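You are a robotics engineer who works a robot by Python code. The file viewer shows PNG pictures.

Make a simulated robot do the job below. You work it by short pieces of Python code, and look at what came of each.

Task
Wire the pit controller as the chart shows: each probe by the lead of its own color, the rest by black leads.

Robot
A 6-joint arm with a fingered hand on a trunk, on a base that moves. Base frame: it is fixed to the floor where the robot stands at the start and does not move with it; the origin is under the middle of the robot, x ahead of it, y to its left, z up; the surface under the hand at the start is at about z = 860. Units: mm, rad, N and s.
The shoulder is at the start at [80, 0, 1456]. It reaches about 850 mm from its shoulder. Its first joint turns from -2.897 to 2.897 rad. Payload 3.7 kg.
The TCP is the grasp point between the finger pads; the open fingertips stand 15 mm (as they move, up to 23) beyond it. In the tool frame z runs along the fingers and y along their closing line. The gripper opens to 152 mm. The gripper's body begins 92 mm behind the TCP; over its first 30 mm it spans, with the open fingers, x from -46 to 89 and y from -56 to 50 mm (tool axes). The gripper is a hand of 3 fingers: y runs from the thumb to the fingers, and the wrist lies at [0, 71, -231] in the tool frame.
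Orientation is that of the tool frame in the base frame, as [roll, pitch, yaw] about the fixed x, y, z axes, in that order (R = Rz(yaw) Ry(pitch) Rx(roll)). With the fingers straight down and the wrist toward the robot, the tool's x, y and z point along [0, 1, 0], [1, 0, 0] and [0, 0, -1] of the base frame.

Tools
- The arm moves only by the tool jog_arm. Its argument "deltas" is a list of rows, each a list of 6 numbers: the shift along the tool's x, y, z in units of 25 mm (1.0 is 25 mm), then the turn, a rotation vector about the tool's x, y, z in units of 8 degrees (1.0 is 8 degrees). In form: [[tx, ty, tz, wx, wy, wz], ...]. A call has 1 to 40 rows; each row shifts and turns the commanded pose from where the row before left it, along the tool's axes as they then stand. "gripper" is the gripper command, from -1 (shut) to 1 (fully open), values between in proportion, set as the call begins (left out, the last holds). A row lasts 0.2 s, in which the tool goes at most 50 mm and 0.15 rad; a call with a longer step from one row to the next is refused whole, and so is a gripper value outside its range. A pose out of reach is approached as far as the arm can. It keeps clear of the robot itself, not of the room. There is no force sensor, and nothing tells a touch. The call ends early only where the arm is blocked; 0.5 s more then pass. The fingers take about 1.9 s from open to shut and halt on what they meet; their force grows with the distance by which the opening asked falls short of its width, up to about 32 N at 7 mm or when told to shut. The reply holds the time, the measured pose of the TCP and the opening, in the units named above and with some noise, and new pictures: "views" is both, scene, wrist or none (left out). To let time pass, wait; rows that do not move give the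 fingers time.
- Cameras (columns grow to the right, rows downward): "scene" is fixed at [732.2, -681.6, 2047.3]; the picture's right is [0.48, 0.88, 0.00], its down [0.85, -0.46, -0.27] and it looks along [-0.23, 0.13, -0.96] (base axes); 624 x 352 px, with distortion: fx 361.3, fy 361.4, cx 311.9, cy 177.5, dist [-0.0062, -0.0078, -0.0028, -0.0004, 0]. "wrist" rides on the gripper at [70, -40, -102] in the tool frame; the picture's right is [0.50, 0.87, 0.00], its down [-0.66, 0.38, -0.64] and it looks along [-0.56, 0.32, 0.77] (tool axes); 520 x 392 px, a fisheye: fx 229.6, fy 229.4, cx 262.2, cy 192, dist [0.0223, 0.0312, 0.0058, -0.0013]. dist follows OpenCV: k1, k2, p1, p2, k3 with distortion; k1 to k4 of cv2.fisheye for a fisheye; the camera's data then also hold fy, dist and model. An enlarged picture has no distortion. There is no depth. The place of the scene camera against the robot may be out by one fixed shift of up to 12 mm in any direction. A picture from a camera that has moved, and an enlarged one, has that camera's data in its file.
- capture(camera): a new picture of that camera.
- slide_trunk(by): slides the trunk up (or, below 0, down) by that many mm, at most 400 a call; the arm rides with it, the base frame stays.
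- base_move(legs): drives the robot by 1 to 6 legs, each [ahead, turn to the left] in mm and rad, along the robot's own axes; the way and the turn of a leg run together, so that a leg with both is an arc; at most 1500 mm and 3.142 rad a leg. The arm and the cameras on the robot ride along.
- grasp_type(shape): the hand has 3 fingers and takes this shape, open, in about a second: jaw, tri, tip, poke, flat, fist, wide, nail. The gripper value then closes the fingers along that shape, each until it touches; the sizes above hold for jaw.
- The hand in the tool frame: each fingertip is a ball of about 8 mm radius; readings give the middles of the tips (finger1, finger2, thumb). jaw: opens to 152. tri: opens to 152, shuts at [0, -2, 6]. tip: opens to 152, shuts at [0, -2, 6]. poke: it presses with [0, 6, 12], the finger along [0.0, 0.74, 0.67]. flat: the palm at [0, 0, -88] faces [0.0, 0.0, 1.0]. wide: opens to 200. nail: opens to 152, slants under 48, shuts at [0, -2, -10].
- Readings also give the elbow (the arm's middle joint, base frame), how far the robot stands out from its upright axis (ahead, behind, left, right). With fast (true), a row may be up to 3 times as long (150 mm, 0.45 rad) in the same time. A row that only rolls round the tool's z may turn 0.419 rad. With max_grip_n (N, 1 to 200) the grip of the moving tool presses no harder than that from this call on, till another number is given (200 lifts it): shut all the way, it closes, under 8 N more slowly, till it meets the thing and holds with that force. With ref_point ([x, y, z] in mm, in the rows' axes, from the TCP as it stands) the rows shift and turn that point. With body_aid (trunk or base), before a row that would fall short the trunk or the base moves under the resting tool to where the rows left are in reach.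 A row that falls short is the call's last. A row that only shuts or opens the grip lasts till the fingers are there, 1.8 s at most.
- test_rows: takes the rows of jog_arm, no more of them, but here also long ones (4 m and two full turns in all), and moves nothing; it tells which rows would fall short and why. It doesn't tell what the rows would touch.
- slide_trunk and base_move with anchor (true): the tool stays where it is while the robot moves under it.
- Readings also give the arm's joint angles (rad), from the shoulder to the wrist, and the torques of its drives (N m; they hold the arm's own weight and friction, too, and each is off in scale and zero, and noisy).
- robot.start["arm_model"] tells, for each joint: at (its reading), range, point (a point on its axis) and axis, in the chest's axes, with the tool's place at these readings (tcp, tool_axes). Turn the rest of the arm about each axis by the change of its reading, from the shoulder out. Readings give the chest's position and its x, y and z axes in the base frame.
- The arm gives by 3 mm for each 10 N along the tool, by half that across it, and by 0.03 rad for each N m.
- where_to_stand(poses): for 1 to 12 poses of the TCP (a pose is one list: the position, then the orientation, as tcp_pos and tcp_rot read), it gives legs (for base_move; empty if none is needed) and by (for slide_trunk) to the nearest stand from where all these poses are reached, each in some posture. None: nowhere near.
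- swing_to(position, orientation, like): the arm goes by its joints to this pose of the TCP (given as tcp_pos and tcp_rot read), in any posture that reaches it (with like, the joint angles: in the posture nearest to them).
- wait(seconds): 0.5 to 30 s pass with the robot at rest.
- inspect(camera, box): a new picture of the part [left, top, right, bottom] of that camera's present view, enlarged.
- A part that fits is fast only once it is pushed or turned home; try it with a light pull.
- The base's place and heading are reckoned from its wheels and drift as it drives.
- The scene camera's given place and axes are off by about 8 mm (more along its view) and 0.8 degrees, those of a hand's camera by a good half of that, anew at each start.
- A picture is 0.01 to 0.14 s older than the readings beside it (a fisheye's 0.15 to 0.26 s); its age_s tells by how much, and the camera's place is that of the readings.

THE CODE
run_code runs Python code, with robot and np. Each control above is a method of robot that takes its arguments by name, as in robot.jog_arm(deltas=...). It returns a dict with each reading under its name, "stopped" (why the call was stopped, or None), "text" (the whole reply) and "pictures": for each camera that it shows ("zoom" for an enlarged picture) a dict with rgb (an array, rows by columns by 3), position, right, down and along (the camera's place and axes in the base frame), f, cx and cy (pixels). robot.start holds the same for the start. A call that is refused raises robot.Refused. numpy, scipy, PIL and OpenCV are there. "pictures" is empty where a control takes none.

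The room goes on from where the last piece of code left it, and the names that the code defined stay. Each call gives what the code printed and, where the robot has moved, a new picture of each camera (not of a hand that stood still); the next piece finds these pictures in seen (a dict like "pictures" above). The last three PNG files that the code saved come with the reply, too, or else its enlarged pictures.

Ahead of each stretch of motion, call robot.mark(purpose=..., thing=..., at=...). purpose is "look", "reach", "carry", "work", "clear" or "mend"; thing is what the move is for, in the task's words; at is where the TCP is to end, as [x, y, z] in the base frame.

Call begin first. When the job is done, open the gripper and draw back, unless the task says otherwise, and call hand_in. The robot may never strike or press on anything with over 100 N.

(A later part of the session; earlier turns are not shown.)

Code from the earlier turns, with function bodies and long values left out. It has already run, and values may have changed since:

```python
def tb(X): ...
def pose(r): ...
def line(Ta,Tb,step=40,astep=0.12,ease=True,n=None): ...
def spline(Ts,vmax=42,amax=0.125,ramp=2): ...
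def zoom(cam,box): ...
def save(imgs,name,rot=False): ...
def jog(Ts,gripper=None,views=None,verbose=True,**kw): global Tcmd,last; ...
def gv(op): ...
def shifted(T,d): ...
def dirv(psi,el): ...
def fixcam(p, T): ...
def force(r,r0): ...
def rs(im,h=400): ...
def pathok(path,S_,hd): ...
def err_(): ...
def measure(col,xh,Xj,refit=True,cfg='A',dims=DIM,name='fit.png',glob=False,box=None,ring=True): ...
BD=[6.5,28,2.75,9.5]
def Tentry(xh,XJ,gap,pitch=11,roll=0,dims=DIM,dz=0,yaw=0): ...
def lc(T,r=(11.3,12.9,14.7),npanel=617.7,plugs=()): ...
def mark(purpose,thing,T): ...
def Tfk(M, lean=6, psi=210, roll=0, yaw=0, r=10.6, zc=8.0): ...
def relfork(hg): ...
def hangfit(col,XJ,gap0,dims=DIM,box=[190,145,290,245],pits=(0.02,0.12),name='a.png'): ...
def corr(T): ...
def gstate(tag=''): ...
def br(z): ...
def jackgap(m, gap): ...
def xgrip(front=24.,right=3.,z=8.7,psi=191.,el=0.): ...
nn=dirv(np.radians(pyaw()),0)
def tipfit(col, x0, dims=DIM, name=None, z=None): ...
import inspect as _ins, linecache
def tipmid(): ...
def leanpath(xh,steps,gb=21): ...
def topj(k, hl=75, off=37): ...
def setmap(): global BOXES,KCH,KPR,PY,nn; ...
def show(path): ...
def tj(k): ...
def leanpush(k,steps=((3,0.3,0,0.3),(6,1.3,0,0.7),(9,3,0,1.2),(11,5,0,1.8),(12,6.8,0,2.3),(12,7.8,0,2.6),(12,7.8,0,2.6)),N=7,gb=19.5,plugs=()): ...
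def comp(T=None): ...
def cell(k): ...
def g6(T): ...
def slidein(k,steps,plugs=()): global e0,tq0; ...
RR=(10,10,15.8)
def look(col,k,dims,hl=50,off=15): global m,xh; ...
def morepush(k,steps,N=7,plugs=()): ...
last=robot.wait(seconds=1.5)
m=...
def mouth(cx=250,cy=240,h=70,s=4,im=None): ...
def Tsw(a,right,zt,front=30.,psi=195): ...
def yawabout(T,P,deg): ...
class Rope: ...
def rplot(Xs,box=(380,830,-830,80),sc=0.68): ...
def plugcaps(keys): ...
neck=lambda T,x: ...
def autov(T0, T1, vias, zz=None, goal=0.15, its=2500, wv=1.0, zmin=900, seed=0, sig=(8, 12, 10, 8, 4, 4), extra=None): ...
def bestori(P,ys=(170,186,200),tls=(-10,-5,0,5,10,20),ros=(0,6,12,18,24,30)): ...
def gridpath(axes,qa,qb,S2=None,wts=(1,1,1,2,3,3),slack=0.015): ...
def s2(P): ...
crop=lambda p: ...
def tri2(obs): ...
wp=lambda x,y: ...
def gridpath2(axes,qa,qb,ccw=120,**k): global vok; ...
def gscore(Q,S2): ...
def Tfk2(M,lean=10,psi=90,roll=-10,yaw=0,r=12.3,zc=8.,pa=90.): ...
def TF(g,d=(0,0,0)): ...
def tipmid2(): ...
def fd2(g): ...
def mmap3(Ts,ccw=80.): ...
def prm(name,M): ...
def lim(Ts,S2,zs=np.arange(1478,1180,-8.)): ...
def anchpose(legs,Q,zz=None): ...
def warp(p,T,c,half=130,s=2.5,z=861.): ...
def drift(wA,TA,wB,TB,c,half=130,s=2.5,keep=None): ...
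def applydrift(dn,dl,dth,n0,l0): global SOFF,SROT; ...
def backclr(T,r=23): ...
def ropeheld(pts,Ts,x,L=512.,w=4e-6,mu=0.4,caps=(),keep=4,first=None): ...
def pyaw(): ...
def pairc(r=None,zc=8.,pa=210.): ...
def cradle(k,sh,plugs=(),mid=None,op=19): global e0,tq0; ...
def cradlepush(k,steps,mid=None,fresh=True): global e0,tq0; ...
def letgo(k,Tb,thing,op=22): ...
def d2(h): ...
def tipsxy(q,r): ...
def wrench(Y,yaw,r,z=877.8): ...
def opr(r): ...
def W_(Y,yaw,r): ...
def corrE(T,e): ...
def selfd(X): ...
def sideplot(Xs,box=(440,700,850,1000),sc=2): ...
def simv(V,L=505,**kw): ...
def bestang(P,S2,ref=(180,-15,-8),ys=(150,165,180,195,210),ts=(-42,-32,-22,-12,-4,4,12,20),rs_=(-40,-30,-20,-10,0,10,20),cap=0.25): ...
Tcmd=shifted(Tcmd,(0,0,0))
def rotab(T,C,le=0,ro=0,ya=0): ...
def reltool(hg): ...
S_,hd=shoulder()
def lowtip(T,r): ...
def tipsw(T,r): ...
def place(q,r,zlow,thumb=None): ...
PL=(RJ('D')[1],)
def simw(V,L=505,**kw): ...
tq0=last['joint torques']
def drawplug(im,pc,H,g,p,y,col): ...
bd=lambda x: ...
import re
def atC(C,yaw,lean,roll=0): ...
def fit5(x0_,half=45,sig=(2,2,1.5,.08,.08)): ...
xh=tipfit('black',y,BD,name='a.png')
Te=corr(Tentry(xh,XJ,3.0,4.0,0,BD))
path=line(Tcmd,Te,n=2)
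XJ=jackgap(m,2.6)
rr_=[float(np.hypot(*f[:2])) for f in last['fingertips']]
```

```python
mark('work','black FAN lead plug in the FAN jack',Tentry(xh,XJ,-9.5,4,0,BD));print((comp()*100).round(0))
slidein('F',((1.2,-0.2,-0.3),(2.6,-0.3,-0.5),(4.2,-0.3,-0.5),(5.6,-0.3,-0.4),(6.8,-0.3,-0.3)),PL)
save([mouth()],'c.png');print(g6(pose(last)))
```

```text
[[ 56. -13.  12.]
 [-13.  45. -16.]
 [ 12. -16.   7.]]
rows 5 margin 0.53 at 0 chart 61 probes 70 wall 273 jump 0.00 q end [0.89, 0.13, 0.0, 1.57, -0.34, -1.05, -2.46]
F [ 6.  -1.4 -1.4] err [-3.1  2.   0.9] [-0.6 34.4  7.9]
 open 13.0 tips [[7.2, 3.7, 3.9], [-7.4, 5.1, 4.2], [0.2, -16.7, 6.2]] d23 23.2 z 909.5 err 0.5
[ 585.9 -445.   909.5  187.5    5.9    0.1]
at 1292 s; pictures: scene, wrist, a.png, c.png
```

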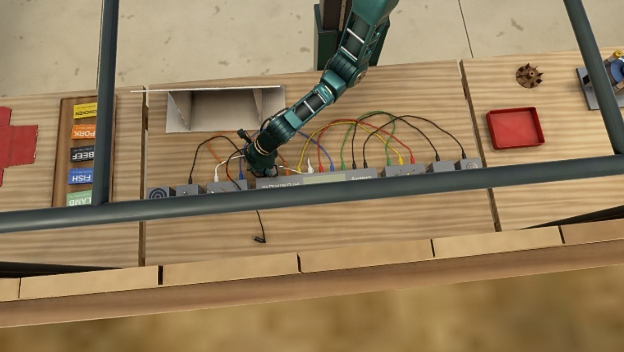

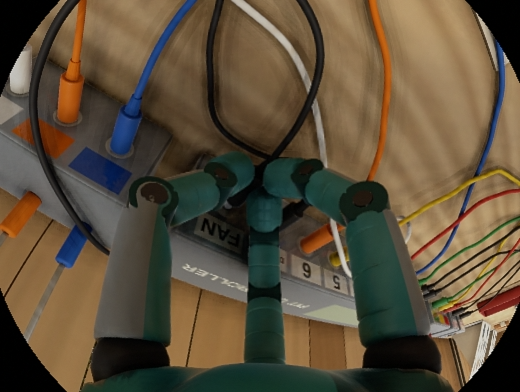

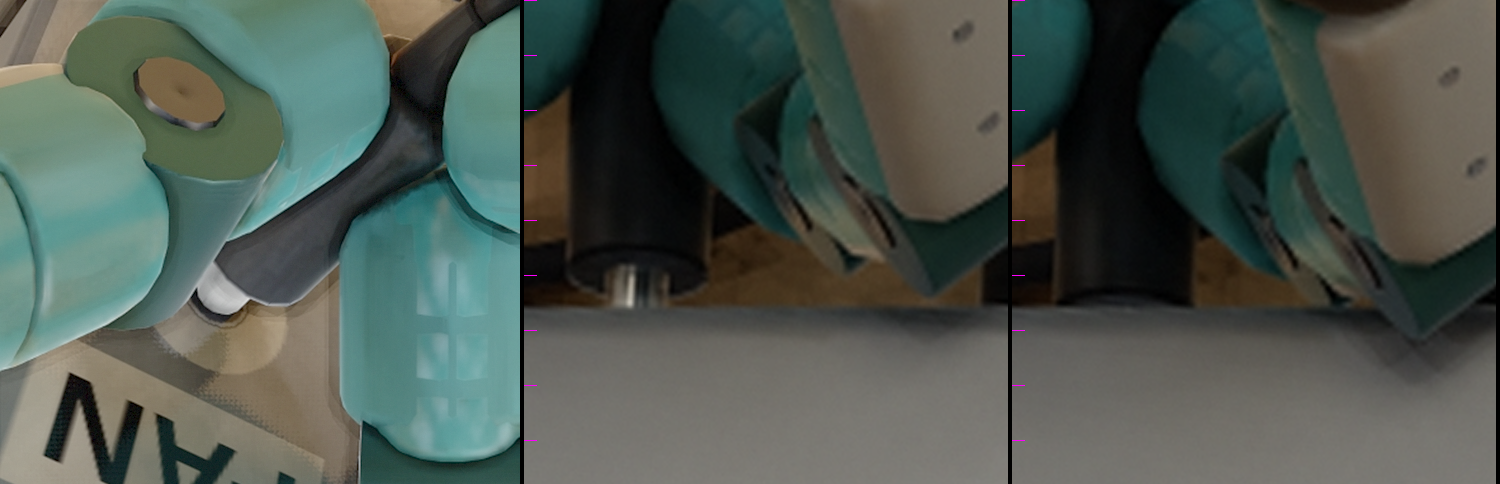

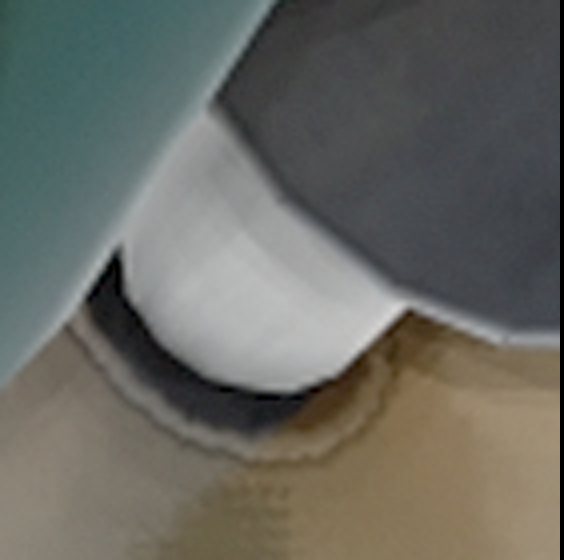

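```python
xh=tipfit('black',xh,BD)
T=pose(last);a_=dirv(*xh[3:5]);tipw=tb(T[:3,:3]@(xh[:3]+a_*9.5)+T[:3,3]);aw=tb(T[:3,:3]@a_);print('tip',tipw,'tip-XJ',tipw-XJ,'yaw/pitch',np.degrees(np.arctan2(aw[1],aw[0])),np.degrees(np.arcsin(aw[2])))
m2=measure('black',xh,XJ,refit=False,dims=BD,box=[190,162,275,247],name='a.png')
save([topj('F',hl=50,off=0)],'b.png')
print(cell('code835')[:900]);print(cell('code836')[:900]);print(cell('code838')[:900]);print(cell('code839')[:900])
```

```text
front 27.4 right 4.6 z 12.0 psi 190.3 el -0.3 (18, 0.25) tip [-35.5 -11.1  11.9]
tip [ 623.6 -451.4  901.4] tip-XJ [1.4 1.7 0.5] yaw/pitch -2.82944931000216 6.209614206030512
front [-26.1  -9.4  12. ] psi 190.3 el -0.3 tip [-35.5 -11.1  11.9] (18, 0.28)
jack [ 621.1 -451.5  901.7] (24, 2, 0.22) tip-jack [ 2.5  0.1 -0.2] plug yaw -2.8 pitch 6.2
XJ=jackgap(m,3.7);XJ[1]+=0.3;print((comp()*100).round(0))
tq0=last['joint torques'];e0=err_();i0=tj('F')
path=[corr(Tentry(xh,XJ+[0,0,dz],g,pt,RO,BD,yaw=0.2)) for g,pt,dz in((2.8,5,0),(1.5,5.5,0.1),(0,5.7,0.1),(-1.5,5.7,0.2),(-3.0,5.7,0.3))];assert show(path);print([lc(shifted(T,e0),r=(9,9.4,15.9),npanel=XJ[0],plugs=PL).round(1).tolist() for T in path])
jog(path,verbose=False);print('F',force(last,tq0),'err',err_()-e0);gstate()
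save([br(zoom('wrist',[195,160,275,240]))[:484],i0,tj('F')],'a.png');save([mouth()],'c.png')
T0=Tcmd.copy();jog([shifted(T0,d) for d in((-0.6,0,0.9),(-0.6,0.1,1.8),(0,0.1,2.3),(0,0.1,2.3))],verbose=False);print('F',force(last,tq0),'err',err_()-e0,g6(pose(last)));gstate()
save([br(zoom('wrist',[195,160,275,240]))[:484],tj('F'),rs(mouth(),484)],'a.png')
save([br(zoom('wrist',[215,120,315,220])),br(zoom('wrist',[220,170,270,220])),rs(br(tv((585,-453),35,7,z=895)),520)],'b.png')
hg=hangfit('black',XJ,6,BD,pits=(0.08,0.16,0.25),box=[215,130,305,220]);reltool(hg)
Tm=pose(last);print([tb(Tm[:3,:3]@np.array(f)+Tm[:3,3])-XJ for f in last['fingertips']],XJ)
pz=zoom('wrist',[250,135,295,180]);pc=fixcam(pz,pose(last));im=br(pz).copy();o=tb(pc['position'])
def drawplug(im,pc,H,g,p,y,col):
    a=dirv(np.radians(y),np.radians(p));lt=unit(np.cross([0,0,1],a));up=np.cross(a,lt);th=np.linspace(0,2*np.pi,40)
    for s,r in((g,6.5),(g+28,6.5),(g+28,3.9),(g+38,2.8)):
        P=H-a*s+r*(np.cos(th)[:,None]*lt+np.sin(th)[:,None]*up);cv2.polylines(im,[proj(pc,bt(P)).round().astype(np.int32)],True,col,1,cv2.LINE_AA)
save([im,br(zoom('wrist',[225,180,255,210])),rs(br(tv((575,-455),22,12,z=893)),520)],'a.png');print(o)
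at 1292 s; pictures: a.png, b.png
```

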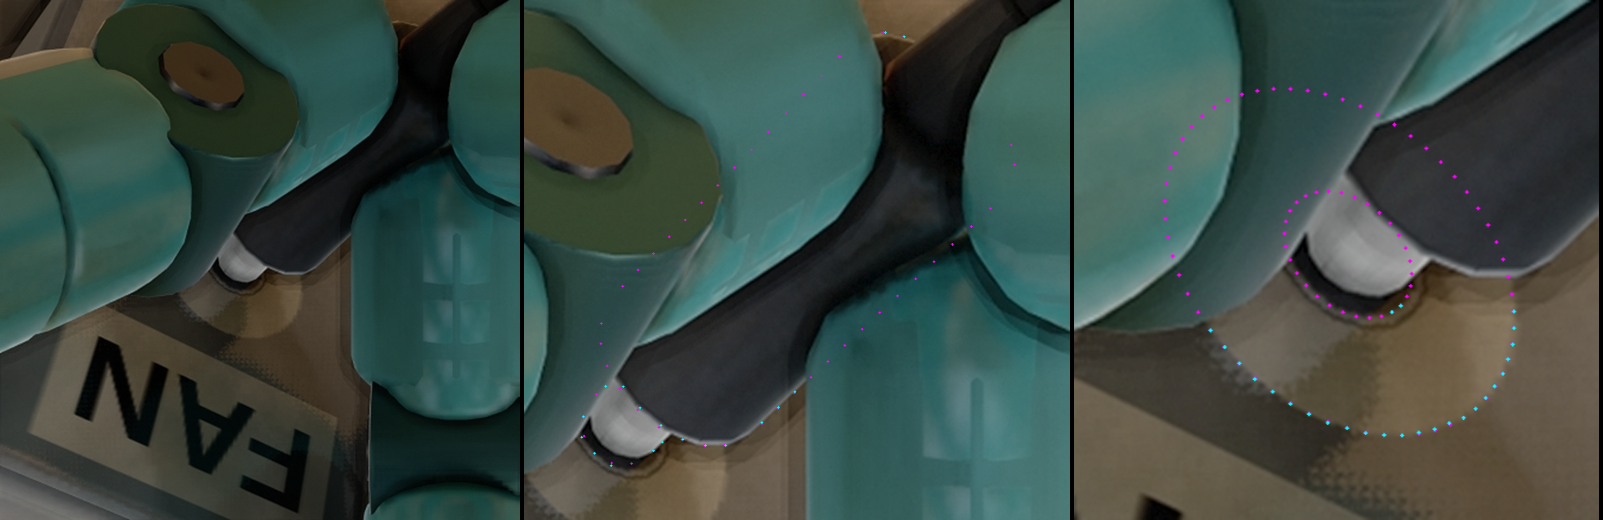

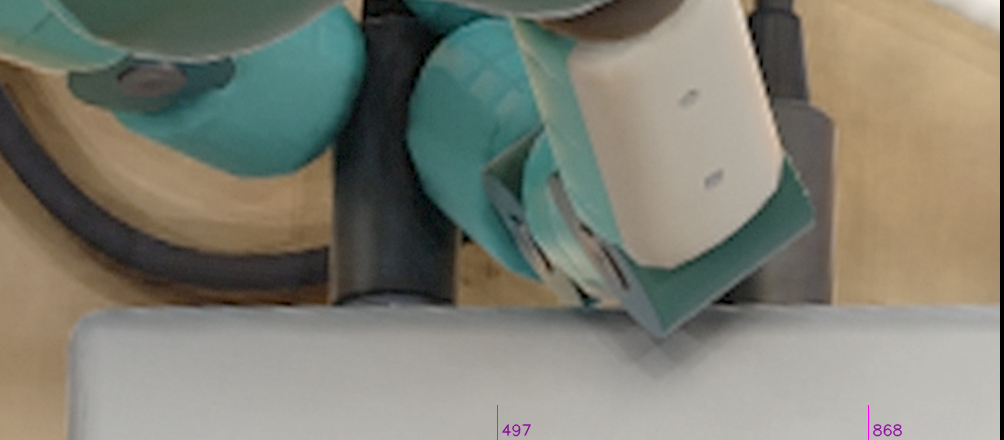

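```python
xh=xgrip(27.0,5.5,11.7,188.6,1.0)
eA=np.array([-2.7,0.4,0.3]);T0=Tcmd.copy()
tipc=tb(T0[:3,:3]@(xh[:3]+dirv(*xh[3:5])*9.5)+T0[:3,3]);print('cmd tip',tipc,'+e',tipc+eA)
Cc=tipc-[2.5,0,0.2]
def sw(ro,ya,le,dn,dz,dl=0): return shifted(rotab(T0,Cc,le,ro,ya),(dn,dl,dz))
stp=[(3,1.2,0,-1.0,.5),(6,2.4,-.2,-1.0,.8),(9,3.6,-.4,-.6,1.0),(12,4.6,-.5,0,1.1),(15,5.3,-.6,0.6,1.2),(15,5.3,-.6,0.6,1.2)]
path=[sw(*s_) for s_ in stp];show(path)
rr_=(8.1,10.1,16.7)
print('now real',lc(pose(last),r=RR,npanel=XJ[0],plugs=PL),'cmd',lc(shifted(T0,eA),r=RR,npanel=XJ[0],plugs=PL))
for T in path:
    aw=tb(T[:3,:3]@dirv(*xh[3:5]));print(g6(shifted(T,eA)),lc(shifted(T,eA),r=RR,npanel=XJ[0],plugs=PL),np.degrees([np.arctan2(aw[1],aw[0]),np.arcsin(aw[2])]))
for ro in (15,20,25):
  for ya in (4,5.3,7):
    T=sw(ro,ya,-.6,0.6,1.2);m_,cc,cp,cw,q,j=pathok([T],S_,hd);print(ro,ya,lc(shifted(T,eA),r=RR,npanel=XJ[0],plugs=PL),m_.round(2),cc.round(0),cp.round(0))
```

```text
cmd tip [ 629.1 -453.   901. ] +e [ 626.4 -452.6  901.3]
rows 6 margin 0.29 at 4 chart 36 probes 44 wall 272 jump 0.06 q end [1.01, 0.3, 0.0, 1.37, -0.05, -1.19, -2.71]
now real [-0.6 34.4  7.9] cmd [-3.5 34.2  9.1]
[ 587.9 -447.5  910.1  188.7    6.     3.1] [-1.3 35.1 10.4] [-0.2  5. ]
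[ 587.8 -448.7  910.7  189.9    5.8    6.2] [-0.1 35.1 11.6] [0.8 4.9]
[ 588.2 -449.9  911.   191.1    5.6    9.3] [ 0.5 34.7 12.7] [1.7 4.9]
[ 588.7 -451.   911.2  192.1    5.5   12.4] [ 0.6 34.2 13.5] [2.5 5.1]
[ 589.3 -451.9  911.3  192.8    5.3   15.5] [ 0.6 33.6 14.2] [2.9 5.3]
[ 589.3 -451.9  911.3  192.8    5.3   15.5] [ 0.6 33.6 14.2] [2.9 5.3]
15 4 [ 0.2 33.8 13.7] [0.3] [39.] [45.]
15 5.3 [ 0.6 33.6 14.2] [0.3] [37.] [44.]
15 7 [ 1.2 33.3 14.9] [0.2] [35.] [44.]
20 4 [ 0.7 32.7 14.4] [0.3] [31.] [39.]
20 5.3 [ 1.1 32.5 14.9] [0.3] [30.] [39.]
20 7 [ 1.6 32.2 15.6] [0.2] [28.] [38.]
25 4 [ 1.1 31.7 15.1] [0.3] [29.] [35.]
25 5.3 [ 1.5 31.4 15.6] [0.2] [28.] [34.]
25 7 [ 2.  31.  16.2] [0.2] [27.] [34.]
at 1292 s; pictures: none, as the robot has not moved
```

```python
stp=[(2,1.0,0,-1.1,.5),(5,2.2,-.2,-1.3,.8),(8.5,3.4,-.4,-1.0,1.0),(12,4.4,-.5,-.4,1.1),(15.5,5.2,-.6,0.3,1.2),(18,5.8,-.7,1.0,1.3),(18,5.8,-.7,1.2,1.3)]
path=[sw(*s_) for s_ in stp];assert show(path)
jog(path,gripper=gv(7.5),max_grip_n=7,verbose=False)
print('F',force(last,tq0),'err',err_()-eA,lc(pose(last),r=RR,npanel=XJ[0],plugs=PL),g6(pose(last)));gstate()
save([br(zoom('wrist',[195,160,275,240]))[:484],tj('F'),rs(mouth(),484)],'a.png');save([topj('F',hl=50,off=0)],'b.png')
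```

```text
rows 7 margin 0.26 at 5 chart 31 probes 40 wall 271 jump 0.07 q end [1.03, 0.33, 0.0, 1.31, -0.01, -1.22, -2.74]
F [ 4.6 -0.1  2.9] err [-2.  -0.1 -1.2] [ 1.6 31.7 14.7] [ 587.9 -452.8  910.2  193.3    4.9   18.6]
 open 12.9 tips [[7.2, 3.7, 3.9], [-7.4, 5.1, 4.2], [0.2, -16.7, 6.2]] d23 23.2 z 910.2 err -0.9
at 1294 s; pictures: scene, wrist, a.png, b.png
```

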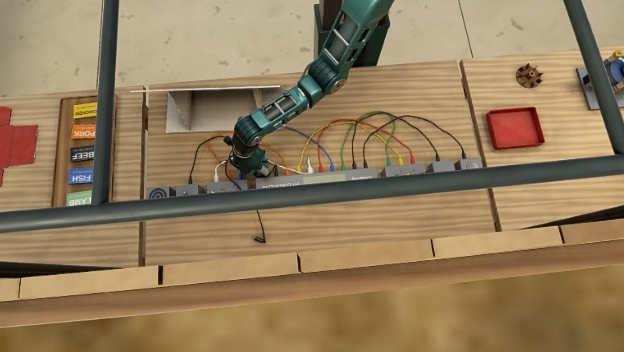

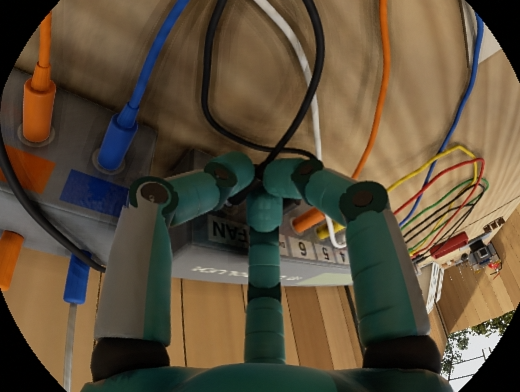

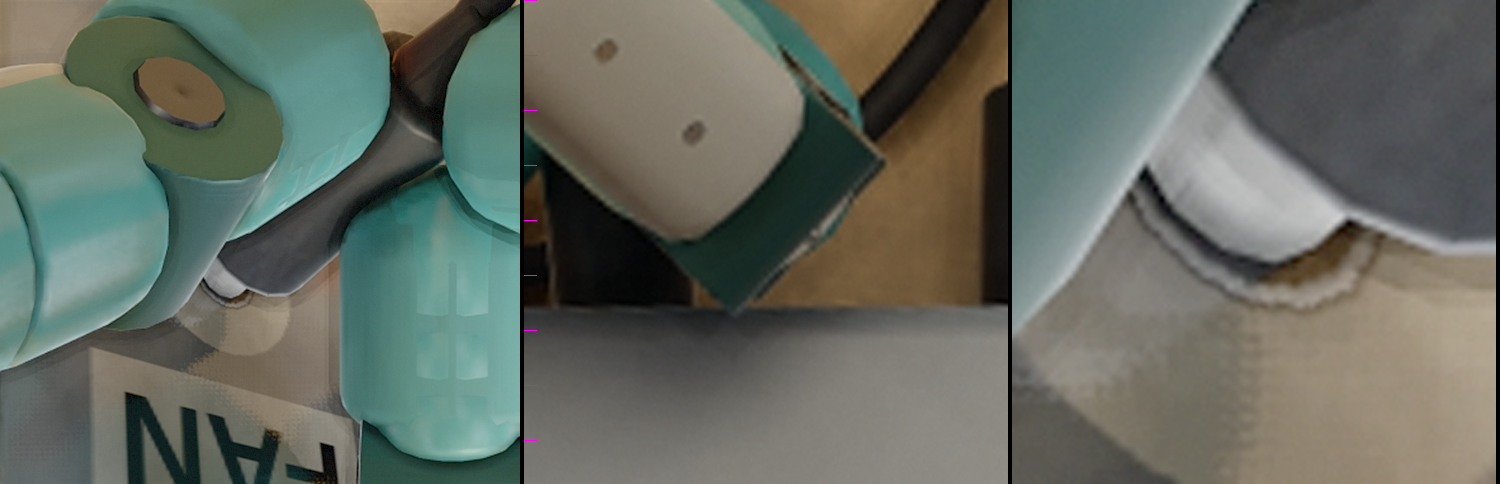

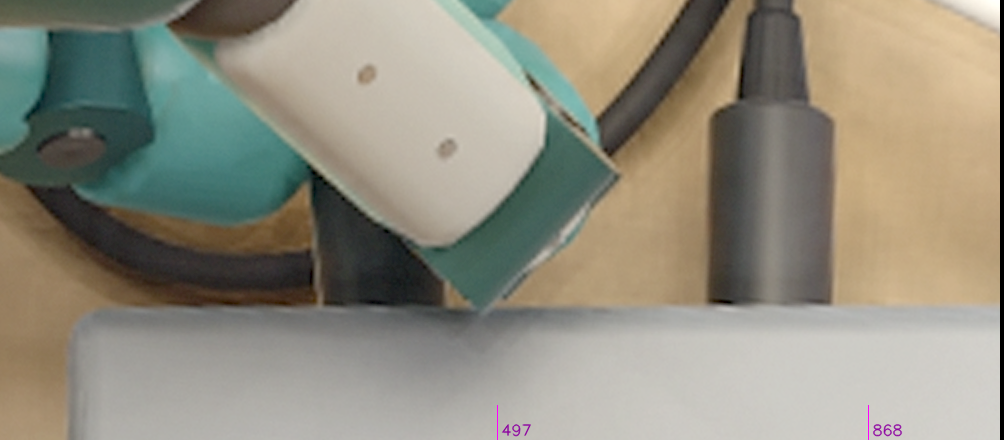

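```python
hg=hangfit('black',XJ+[0,0.5,0],5.5,BD,pits=(0.05,0.12),box=[205,140,300,235],name='a.png');reltool(hg)
pz=zoom('wrist',[212,182,252,222]);pc=fixcam(pz,pose(last));ims=[]
for g_ in (4,5.5,7):
    im=br(pz).copy();drawplug(im,pc,hg['hole'],g_,5,3,(255,0,255));ims.append(im)
save(ims,'b.png')
```

```text
hole [ 622.6 -452.9  899.3] gap 6.1 yaw -0.3 pitch 4.9 rear [ 588.6 -452.7  896.4] (11, 0.22)
in tool: front 27.5 right 4.2 psi 192.0 el 0.2 contact z 13.1 [ 587.9 -452.8  910.2  193.3    4.9   18.6]
at 1294 s; pictures: a.png, b.png
```

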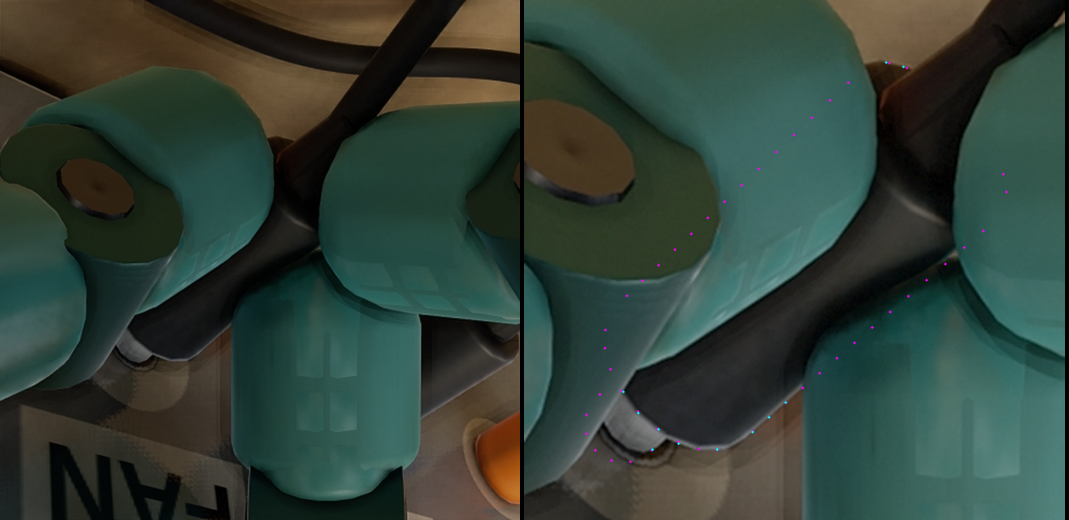

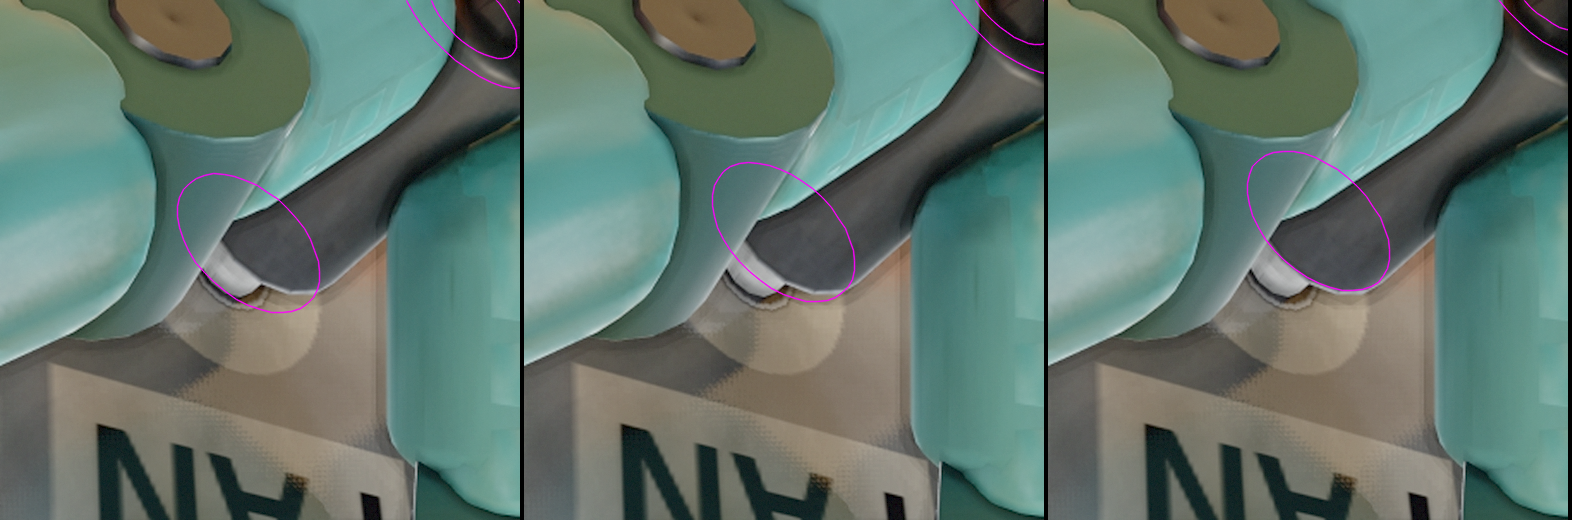

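```python
hits=[]
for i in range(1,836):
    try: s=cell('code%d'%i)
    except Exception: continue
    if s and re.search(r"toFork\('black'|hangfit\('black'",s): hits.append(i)
print(hits)
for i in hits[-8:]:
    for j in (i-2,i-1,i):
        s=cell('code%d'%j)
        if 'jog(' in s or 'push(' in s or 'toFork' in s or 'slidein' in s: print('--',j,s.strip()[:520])
```

```text
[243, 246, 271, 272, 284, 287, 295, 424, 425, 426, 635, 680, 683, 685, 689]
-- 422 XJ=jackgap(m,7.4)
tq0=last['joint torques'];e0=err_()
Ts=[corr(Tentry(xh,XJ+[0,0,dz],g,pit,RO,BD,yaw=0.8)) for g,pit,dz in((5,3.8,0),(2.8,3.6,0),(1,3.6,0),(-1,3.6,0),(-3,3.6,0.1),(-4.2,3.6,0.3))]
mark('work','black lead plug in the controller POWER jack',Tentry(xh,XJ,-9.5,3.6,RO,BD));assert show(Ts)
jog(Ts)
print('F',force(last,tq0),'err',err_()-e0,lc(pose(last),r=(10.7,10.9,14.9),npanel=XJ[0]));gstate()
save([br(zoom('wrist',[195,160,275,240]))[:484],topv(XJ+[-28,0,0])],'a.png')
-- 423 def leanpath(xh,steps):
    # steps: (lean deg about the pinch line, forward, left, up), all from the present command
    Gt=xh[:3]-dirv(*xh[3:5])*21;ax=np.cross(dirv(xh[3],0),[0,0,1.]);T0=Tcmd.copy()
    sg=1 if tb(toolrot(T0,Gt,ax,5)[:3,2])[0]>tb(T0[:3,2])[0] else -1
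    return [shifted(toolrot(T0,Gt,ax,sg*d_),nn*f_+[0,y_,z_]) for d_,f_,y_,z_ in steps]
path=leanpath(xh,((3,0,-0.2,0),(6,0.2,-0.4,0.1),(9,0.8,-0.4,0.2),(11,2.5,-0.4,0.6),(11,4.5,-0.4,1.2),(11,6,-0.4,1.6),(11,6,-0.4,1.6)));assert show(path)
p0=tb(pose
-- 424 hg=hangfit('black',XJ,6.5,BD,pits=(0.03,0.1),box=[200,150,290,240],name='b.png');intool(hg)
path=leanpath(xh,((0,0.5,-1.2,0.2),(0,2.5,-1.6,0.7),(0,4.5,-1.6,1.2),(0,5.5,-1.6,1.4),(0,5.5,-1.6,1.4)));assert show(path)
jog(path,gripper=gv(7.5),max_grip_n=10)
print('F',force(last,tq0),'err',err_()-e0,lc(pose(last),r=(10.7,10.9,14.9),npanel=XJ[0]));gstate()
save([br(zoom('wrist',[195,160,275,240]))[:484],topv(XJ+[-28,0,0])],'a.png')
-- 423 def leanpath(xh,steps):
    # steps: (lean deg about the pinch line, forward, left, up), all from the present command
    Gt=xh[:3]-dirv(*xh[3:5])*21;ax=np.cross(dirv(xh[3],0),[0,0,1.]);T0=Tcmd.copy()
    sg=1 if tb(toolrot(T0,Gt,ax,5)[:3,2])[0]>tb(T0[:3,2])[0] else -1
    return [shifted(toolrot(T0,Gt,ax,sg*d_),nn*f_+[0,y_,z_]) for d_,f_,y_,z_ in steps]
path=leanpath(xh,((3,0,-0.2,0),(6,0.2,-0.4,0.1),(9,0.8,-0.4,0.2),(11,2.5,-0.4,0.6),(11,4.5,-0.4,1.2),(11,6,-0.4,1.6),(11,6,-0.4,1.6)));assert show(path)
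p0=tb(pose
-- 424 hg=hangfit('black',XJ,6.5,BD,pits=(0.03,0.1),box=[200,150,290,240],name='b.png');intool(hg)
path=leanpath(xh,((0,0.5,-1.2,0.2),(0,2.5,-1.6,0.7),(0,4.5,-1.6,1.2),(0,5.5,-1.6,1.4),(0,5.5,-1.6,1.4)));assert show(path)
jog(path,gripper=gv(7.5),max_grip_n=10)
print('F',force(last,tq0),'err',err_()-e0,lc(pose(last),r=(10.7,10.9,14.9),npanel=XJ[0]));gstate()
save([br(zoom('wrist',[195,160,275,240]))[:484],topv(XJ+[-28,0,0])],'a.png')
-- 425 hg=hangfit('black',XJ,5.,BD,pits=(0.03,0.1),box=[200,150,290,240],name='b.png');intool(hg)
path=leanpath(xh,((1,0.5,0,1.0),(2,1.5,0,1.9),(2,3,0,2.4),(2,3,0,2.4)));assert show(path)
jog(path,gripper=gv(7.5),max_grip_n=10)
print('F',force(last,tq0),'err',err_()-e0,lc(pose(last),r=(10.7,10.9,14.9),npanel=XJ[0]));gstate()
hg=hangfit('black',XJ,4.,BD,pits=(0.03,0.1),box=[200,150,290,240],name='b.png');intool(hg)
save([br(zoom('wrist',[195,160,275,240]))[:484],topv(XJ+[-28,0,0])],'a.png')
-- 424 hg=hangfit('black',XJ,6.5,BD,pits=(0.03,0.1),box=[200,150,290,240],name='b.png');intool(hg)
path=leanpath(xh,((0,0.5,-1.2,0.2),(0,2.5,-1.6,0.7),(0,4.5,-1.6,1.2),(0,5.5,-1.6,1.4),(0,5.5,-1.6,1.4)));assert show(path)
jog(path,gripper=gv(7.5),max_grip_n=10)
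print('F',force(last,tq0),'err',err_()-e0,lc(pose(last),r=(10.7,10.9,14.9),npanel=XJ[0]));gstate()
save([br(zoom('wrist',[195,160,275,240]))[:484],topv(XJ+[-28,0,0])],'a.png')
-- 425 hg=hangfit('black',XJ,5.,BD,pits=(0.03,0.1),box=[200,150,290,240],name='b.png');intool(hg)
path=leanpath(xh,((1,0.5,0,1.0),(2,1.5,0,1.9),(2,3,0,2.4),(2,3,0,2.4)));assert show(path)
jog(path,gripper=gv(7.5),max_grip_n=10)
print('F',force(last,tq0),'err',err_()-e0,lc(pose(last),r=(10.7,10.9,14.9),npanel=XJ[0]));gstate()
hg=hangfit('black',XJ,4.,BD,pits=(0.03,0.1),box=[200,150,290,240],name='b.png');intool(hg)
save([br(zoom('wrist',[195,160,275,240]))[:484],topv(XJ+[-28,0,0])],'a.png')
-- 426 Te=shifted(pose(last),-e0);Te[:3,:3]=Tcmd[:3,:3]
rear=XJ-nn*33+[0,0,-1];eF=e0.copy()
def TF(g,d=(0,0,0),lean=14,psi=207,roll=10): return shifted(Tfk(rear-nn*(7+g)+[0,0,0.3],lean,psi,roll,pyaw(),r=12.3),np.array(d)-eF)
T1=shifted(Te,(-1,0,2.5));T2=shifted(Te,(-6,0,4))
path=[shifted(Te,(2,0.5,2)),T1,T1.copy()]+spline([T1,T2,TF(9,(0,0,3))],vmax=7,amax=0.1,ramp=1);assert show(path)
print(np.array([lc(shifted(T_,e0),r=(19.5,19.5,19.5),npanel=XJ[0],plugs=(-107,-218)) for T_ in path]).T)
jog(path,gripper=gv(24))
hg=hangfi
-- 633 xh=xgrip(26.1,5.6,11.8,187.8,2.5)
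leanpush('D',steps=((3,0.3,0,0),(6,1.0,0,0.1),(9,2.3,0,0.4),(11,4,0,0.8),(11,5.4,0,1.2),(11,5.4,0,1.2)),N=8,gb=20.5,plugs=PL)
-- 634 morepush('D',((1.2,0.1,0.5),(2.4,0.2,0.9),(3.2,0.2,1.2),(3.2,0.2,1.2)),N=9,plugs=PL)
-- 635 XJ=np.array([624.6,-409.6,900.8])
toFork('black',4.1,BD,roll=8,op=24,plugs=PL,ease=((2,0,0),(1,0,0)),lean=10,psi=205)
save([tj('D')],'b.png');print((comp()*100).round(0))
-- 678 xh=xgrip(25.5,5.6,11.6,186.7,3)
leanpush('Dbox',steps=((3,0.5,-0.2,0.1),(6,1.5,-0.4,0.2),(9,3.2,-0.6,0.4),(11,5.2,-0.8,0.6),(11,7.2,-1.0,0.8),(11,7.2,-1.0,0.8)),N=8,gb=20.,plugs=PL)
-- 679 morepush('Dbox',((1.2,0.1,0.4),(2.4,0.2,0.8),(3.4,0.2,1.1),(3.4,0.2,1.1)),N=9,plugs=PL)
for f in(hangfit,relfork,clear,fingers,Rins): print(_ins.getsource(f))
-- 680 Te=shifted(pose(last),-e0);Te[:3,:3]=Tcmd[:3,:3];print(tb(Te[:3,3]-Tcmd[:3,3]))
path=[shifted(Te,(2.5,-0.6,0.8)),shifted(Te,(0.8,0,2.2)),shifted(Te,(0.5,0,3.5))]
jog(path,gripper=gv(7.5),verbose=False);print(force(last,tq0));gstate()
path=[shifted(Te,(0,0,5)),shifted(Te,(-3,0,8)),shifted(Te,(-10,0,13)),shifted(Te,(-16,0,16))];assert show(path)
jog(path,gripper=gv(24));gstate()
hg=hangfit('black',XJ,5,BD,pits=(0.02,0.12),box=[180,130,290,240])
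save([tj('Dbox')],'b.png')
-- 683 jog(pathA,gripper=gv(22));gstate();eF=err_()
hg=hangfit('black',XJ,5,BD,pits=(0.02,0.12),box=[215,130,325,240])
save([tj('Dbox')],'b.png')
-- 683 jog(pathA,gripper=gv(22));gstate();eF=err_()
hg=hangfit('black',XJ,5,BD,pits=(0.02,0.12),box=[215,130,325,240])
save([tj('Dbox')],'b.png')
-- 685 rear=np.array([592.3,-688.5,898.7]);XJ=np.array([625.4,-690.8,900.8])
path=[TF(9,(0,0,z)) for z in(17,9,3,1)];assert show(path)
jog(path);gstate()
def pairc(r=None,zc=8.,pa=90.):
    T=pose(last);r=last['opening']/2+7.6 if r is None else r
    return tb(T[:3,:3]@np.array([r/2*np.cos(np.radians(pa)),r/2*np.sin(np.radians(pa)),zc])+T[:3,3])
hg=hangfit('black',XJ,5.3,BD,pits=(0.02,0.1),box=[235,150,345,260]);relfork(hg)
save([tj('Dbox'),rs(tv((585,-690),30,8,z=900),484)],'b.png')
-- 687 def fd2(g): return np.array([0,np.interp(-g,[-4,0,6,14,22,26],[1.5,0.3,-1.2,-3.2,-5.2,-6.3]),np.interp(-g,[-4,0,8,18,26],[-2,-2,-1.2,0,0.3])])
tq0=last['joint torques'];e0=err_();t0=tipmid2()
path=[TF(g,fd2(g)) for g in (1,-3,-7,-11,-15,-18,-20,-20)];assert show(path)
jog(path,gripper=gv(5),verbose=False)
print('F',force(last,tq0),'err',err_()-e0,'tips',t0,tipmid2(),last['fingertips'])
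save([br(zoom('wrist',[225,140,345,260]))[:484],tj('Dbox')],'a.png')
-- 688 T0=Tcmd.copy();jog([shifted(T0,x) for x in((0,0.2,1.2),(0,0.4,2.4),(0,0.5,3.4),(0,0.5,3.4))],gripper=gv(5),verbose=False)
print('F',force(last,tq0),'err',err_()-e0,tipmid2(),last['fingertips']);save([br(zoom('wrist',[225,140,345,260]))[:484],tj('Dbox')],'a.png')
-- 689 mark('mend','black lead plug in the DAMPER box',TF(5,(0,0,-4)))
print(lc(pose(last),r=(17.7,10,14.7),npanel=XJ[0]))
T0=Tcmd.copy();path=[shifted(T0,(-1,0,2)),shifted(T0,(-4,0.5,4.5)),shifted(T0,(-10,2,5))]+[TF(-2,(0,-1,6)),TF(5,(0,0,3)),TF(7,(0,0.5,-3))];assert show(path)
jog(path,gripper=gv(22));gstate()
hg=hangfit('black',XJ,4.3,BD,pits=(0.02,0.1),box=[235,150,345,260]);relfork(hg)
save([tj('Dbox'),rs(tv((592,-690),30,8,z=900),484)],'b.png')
at 1294 s; pictures: none, as the robot has not moved
```

```python
xh=xgrip(26.0,5.3,11.5,191,0.5);e0=eA.copy();tqF=last['joint torques']
leanpush('F',steps=((1,0.9,-0.2,0.5),(2,1.9,-0.4,1.0),(3,3.0,-0.6,1.4),(3.5,4.0,-0.8,1.7),(3.5,4.0,-0.8,1.7)),N=8,gb=19.5,plugs=PL)
print('dF',force(last,tqF),g6(pose(last)))
hg=hangfit('black',XJ+[0,0.5,0],5.,BD,pits=(0.05,0.12),box=[205,140,300,235],name='b.png');reltool(hg)
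save([mouth(cy=200)],'c.png')
```

```text
rows 5 margin 0.26 at 2 chart 26 probes 41 wall 272 jump 0.01 q end [1.06, 0.31, 0.0, 1.34, 0.04, -1.19, -2.74]
F [ 8.6 -0.2  1.6] err [-3.1  1.2 -0.1] [ 2.3 34.2 14.9]
 open 11.8 tips [[7.5, 4.0, 3.1], [-7.4, 5.1, 4.2], [0.2, -16.7, 6.2]] d23 23.2 z 912.5 err 0.2
dF [ 4.2  0.  -1.4] [ 590.1 -452.2  912.5  193.4    8.    18.7]
hole [ 622.5 -452.3  900.3] gap 4.3 yaw 1.8 pitch 1.1 rear [ 590.2 -453.3  899.6] (10, 0.16)
in tool: front 26.1 right 5.1 psi 191.3 el 7.6 contact z 12.9 [ 590.1 -452.2  912.5  193.4    8.    18.7]
at 1295 s; pictures: scene, wrist, a.png, b.png, c.png
```

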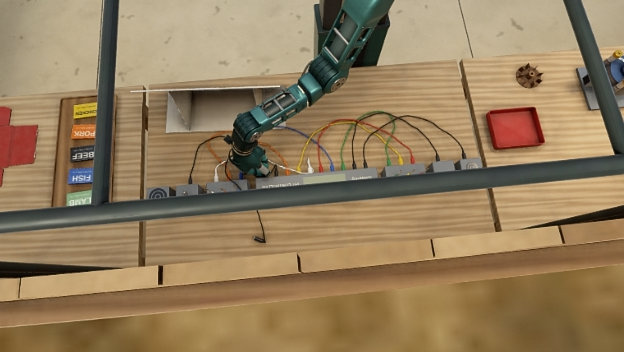

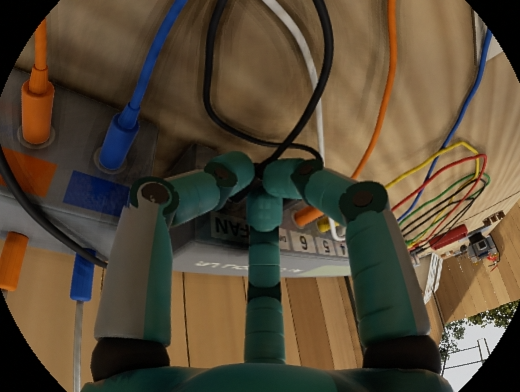

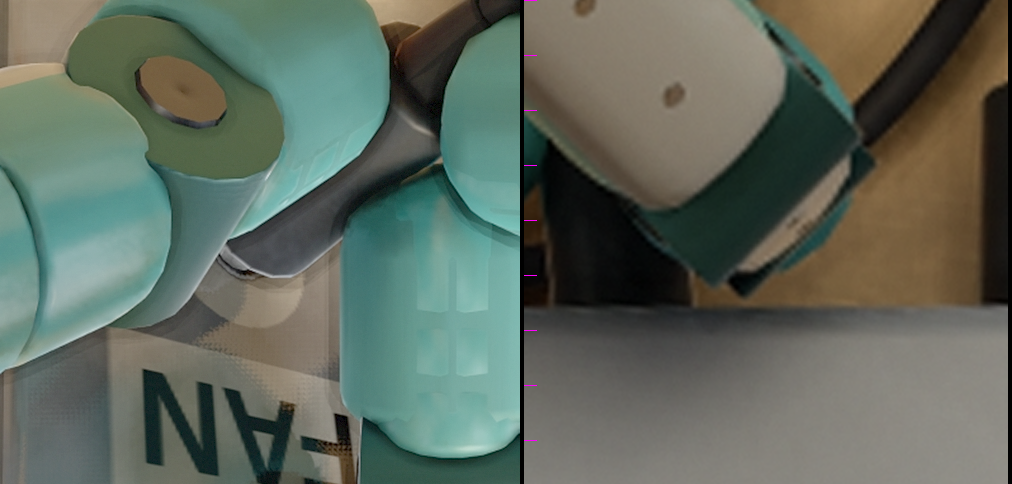

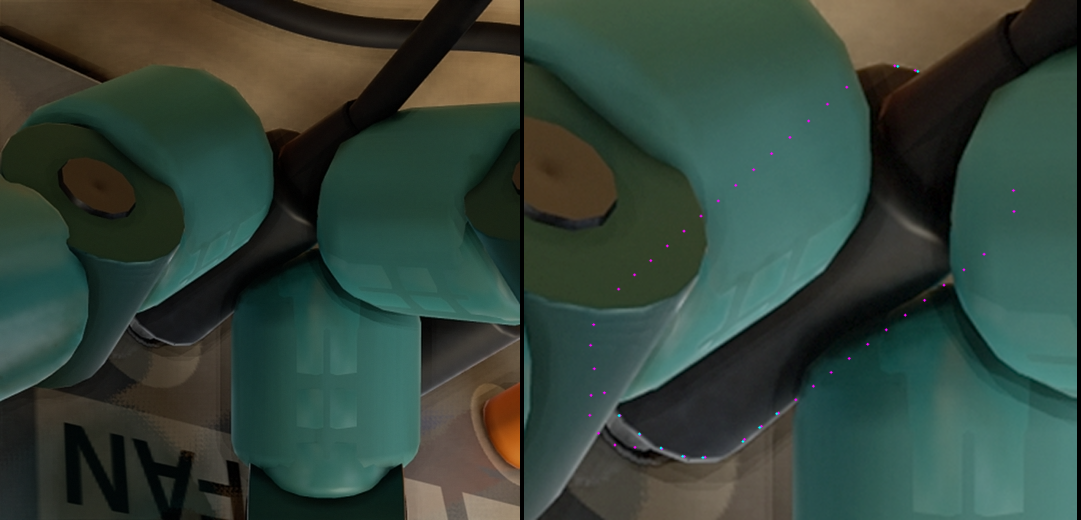

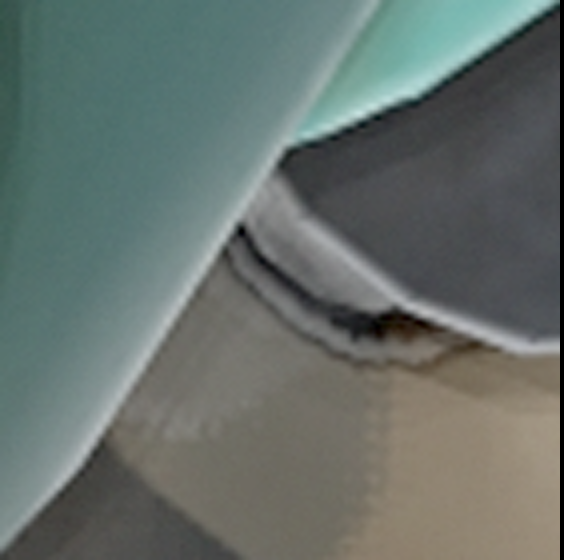

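```python
morepush('F',((0.8,-0.1,0.1),(1.6,-0.3,0.2),(1.6,-0.3,0.2)),N=8,plugs=PL)
hg=hangfit('black',XJ+[0,0.5,0],4.,BD,pits=(0.02,0.08),box=[205,140,300,235],name='b.png');reltool(hg)
XJ=np.array([622.3,-452.5,900.8]);print(pyaw(),PY)
for le,ro,ps in((8,0,202),(8,5,202),(6,5,202),(5,8,202),(5,5,205),(4,0,205),(8,-5,202),(6,0,204)):
    Ts=[Tfk(XJ+[-g_,0,-3],le,ps,ro,pyaw(),r=12.3) for g_ in(49,38,22)];m_,cc,cp,cw,q,j=pathok(Ts,S_,hd);print(le,ro,ps,m_.round(2),cc.round(0),q[:,6].round(2),[lc(T,r=[r_]*3,npanel=XJ[0],plugs=PL).round(1).tolist() for T,r_ in zip(Ts[:2],(19.6,11))],lc(Tfk(XJ+[-35,0,-2],le,ps,ro,pyaw(),r=12.3),r=[10]*3,npanel=XJ[0],plugs=PL))
```

```text
F [10.5 -0.2  1.6] err [-5.3  1.  -0.5] [ 2.7 34.  15.2]
 open 11.8 tips [[7.5, 4.0, 3.1], [-7.4, 5.1, 4.2], [0.2, -16.7, 6.2]] d23 23.2 z 912.3 err -0.2
hole [ 622.1 -452.5  900.1] gap 4.3 yaw 0.6 pitch 2.9 rear [ 589.8 -452.9  898.5] (10, 0.06)
in tool: front 26.3 right 4.6 psi 191.9 el 5.4 contact z 13.8 [ 589.6 -452.7  912.3  193.4    7.9   18.7]
0.03735193752903676 0.03735193752903676
8 0 202 [0.1 0.1 0.2] [29. 35. 45.] [-2.9 -2.9 -2.8] [[19.0, 28.0, 7.8], [12.4, 29.2, 9.6]] [10.3 30.4 10.4]
8 5 202 [0.1 0.1 0.1] [19. 27. 39.] [-2.9 -2.9 -2.9] [[20.0, 28.4, 9.3], [13.3, 29.4, 11.7]] [11.2 30.6 12.1]
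6 5 202 [0.1 0.1 0.1] [25. 33. 42.] [-2.9 -2.9 -2.9] [[18.3, 29.2, 9.0], [11.6, 30.0, 11.5]] [ 9.7 31.1 12. ]
5 8 202 [0.1 0.1 0.1] [25. 31. 39.] [-2.9 -2.9 -2.9] [[18.0, 29.3, 9.7], [11.4, 30.1, 12.3]] [ 9.4 31.2 12.8]
5 5 205 [0.  0.  0.1] [25. 33. 42.] [-3.  -3.  -2.9] [[19.3, 29.6, 9.0], [12.4, 30.2, 11.5]] [10.4 31.3 11.9]
4 0 205 [0.1 0.1 0.1] [36. 42. 53.] [-3.  -2.9 -2.9] [[17.3, 29.8, 7.2], [10.5, 30.4, 8.9]] [ 8.6 31.5  9.8]
8 -5 202 [0.1 0.2 0.2] [38. 46. 55.] [-2.9 -2.8 -2.8] [[17.7, 27.7, 5.7], [11.1, 29.0, 7.1]] [ 9.1 30.2  7.9]
6 0 204 [0.1 0.1 0.1] [32. 38. 48.] [-2.9 -2.9 -2.9] [[18.5, 28.9, 7.5], [11.7, 29.8, 9.2]] [ 9.7 30.9 10.1]
at 1296 s; pictures: scene, wrist, a.png, b.png
```

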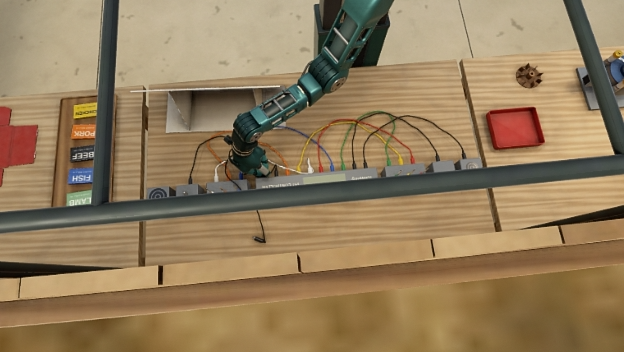

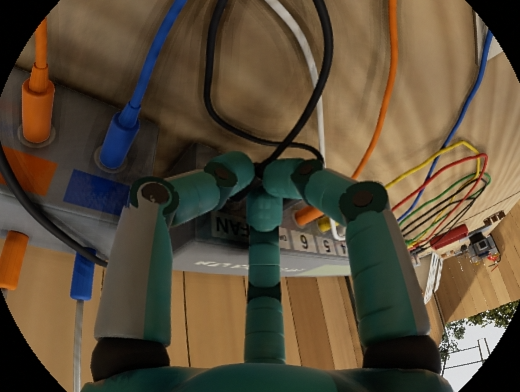

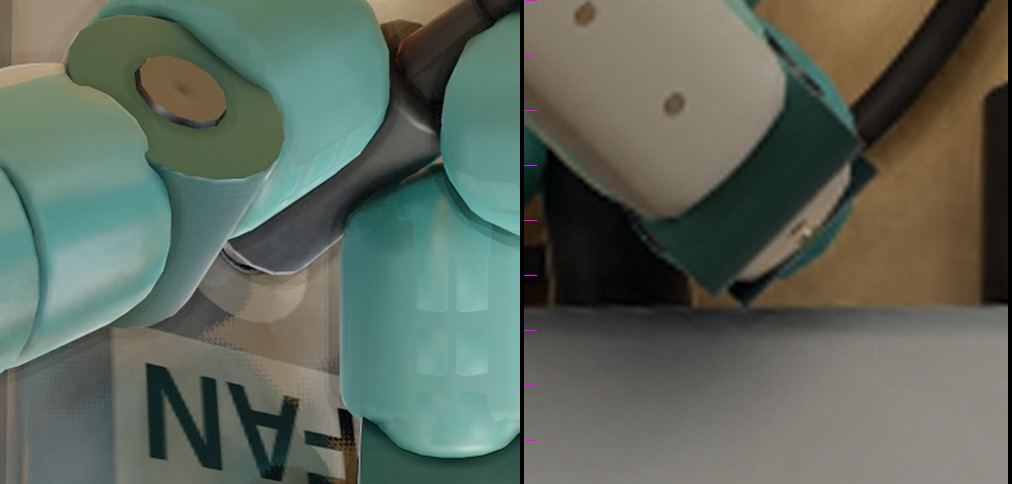

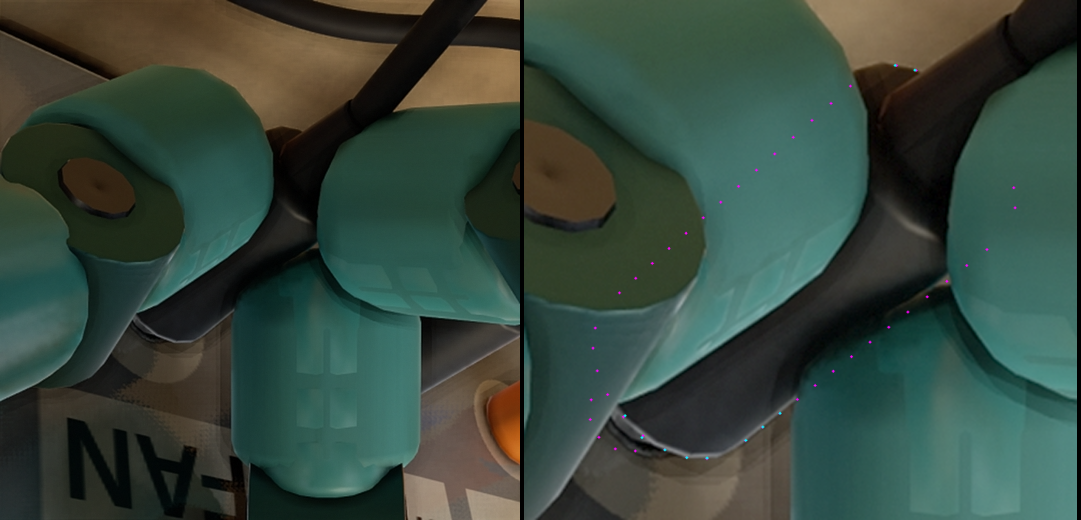

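```python
e0=eA.copy()
Te=shifted(Tcmd,(-4.6,0.9,-0.5));print(g6(shifted(Te,e0)),g6(pose(last)))
rear=hg['rear']+[0.3,0.2,0.8];eF=e0.copy()
def TF(g,d=(0,0,0)): return shifted(Tfk(rear-nn*(7+g)+[0,0,0.3],7,202,1,pyaw(),r=12.3),np.array(d)-eF)
T1=shifted(Te,(0,0,0.3));T2=shifted(rotab(Te,rear-e0,0,-5,2),(-6,0,1.5))
path=spline([T1,T2,TF(9)],vmax=6,amax=0.08,ramp=1);assert show(path)
a_=hg['a'];Pp=np.array([rear+a_*s for s in np.arange(-30,28,1.)]);Rp=np.where(np.arange(-30,28,1.)>=0,6.5,np.where(np.arange(-30,28,1.)>-10,3.6,2.3))
for T in [T1]+path:
    Tr=shifted(T,e0);tp=tipsw(Tr,19.5);print(g6(Tr),lc(Tr,r=[19.5]*3,npanel=XJ[0],plugs=PL),[(np.linalg.norm(Pp-t,axis=1)-Rp-7.3).min().round(1) for t in tp])
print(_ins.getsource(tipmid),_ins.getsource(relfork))
```

```text
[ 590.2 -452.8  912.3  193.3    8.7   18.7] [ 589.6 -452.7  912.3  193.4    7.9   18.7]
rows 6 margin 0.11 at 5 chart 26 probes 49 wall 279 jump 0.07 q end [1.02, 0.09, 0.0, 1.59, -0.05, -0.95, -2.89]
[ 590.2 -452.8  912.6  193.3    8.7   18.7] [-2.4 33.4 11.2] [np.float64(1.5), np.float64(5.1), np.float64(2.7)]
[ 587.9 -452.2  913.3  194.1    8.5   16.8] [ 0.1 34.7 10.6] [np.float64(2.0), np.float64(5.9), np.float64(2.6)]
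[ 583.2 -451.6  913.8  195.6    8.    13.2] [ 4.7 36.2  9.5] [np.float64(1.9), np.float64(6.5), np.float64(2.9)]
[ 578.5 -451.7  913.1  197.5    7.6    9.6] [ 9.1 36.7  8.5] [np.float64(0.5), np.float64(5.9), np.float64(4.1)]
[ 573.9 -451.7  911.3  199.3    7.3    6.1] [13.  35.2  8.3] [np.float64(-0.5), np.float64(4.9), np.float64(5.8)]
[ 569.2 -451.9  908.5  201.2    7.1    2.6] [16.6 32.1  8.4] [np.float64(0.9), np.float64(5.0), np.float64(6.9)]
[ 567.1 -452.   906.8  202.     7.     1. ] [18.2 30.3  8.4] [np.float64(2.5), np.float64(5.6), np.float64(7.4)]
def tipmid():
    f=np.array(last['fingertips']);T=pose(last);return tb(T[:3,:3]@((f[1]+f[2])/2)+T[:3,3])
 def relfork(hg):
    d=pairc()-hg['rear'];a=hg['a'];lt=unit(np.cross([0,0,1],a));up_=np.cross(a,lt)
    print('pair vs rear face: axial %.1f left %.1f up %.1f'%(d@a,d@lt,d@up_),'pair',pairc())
at 1296 s; pictures: none, as the robot has not moved
```

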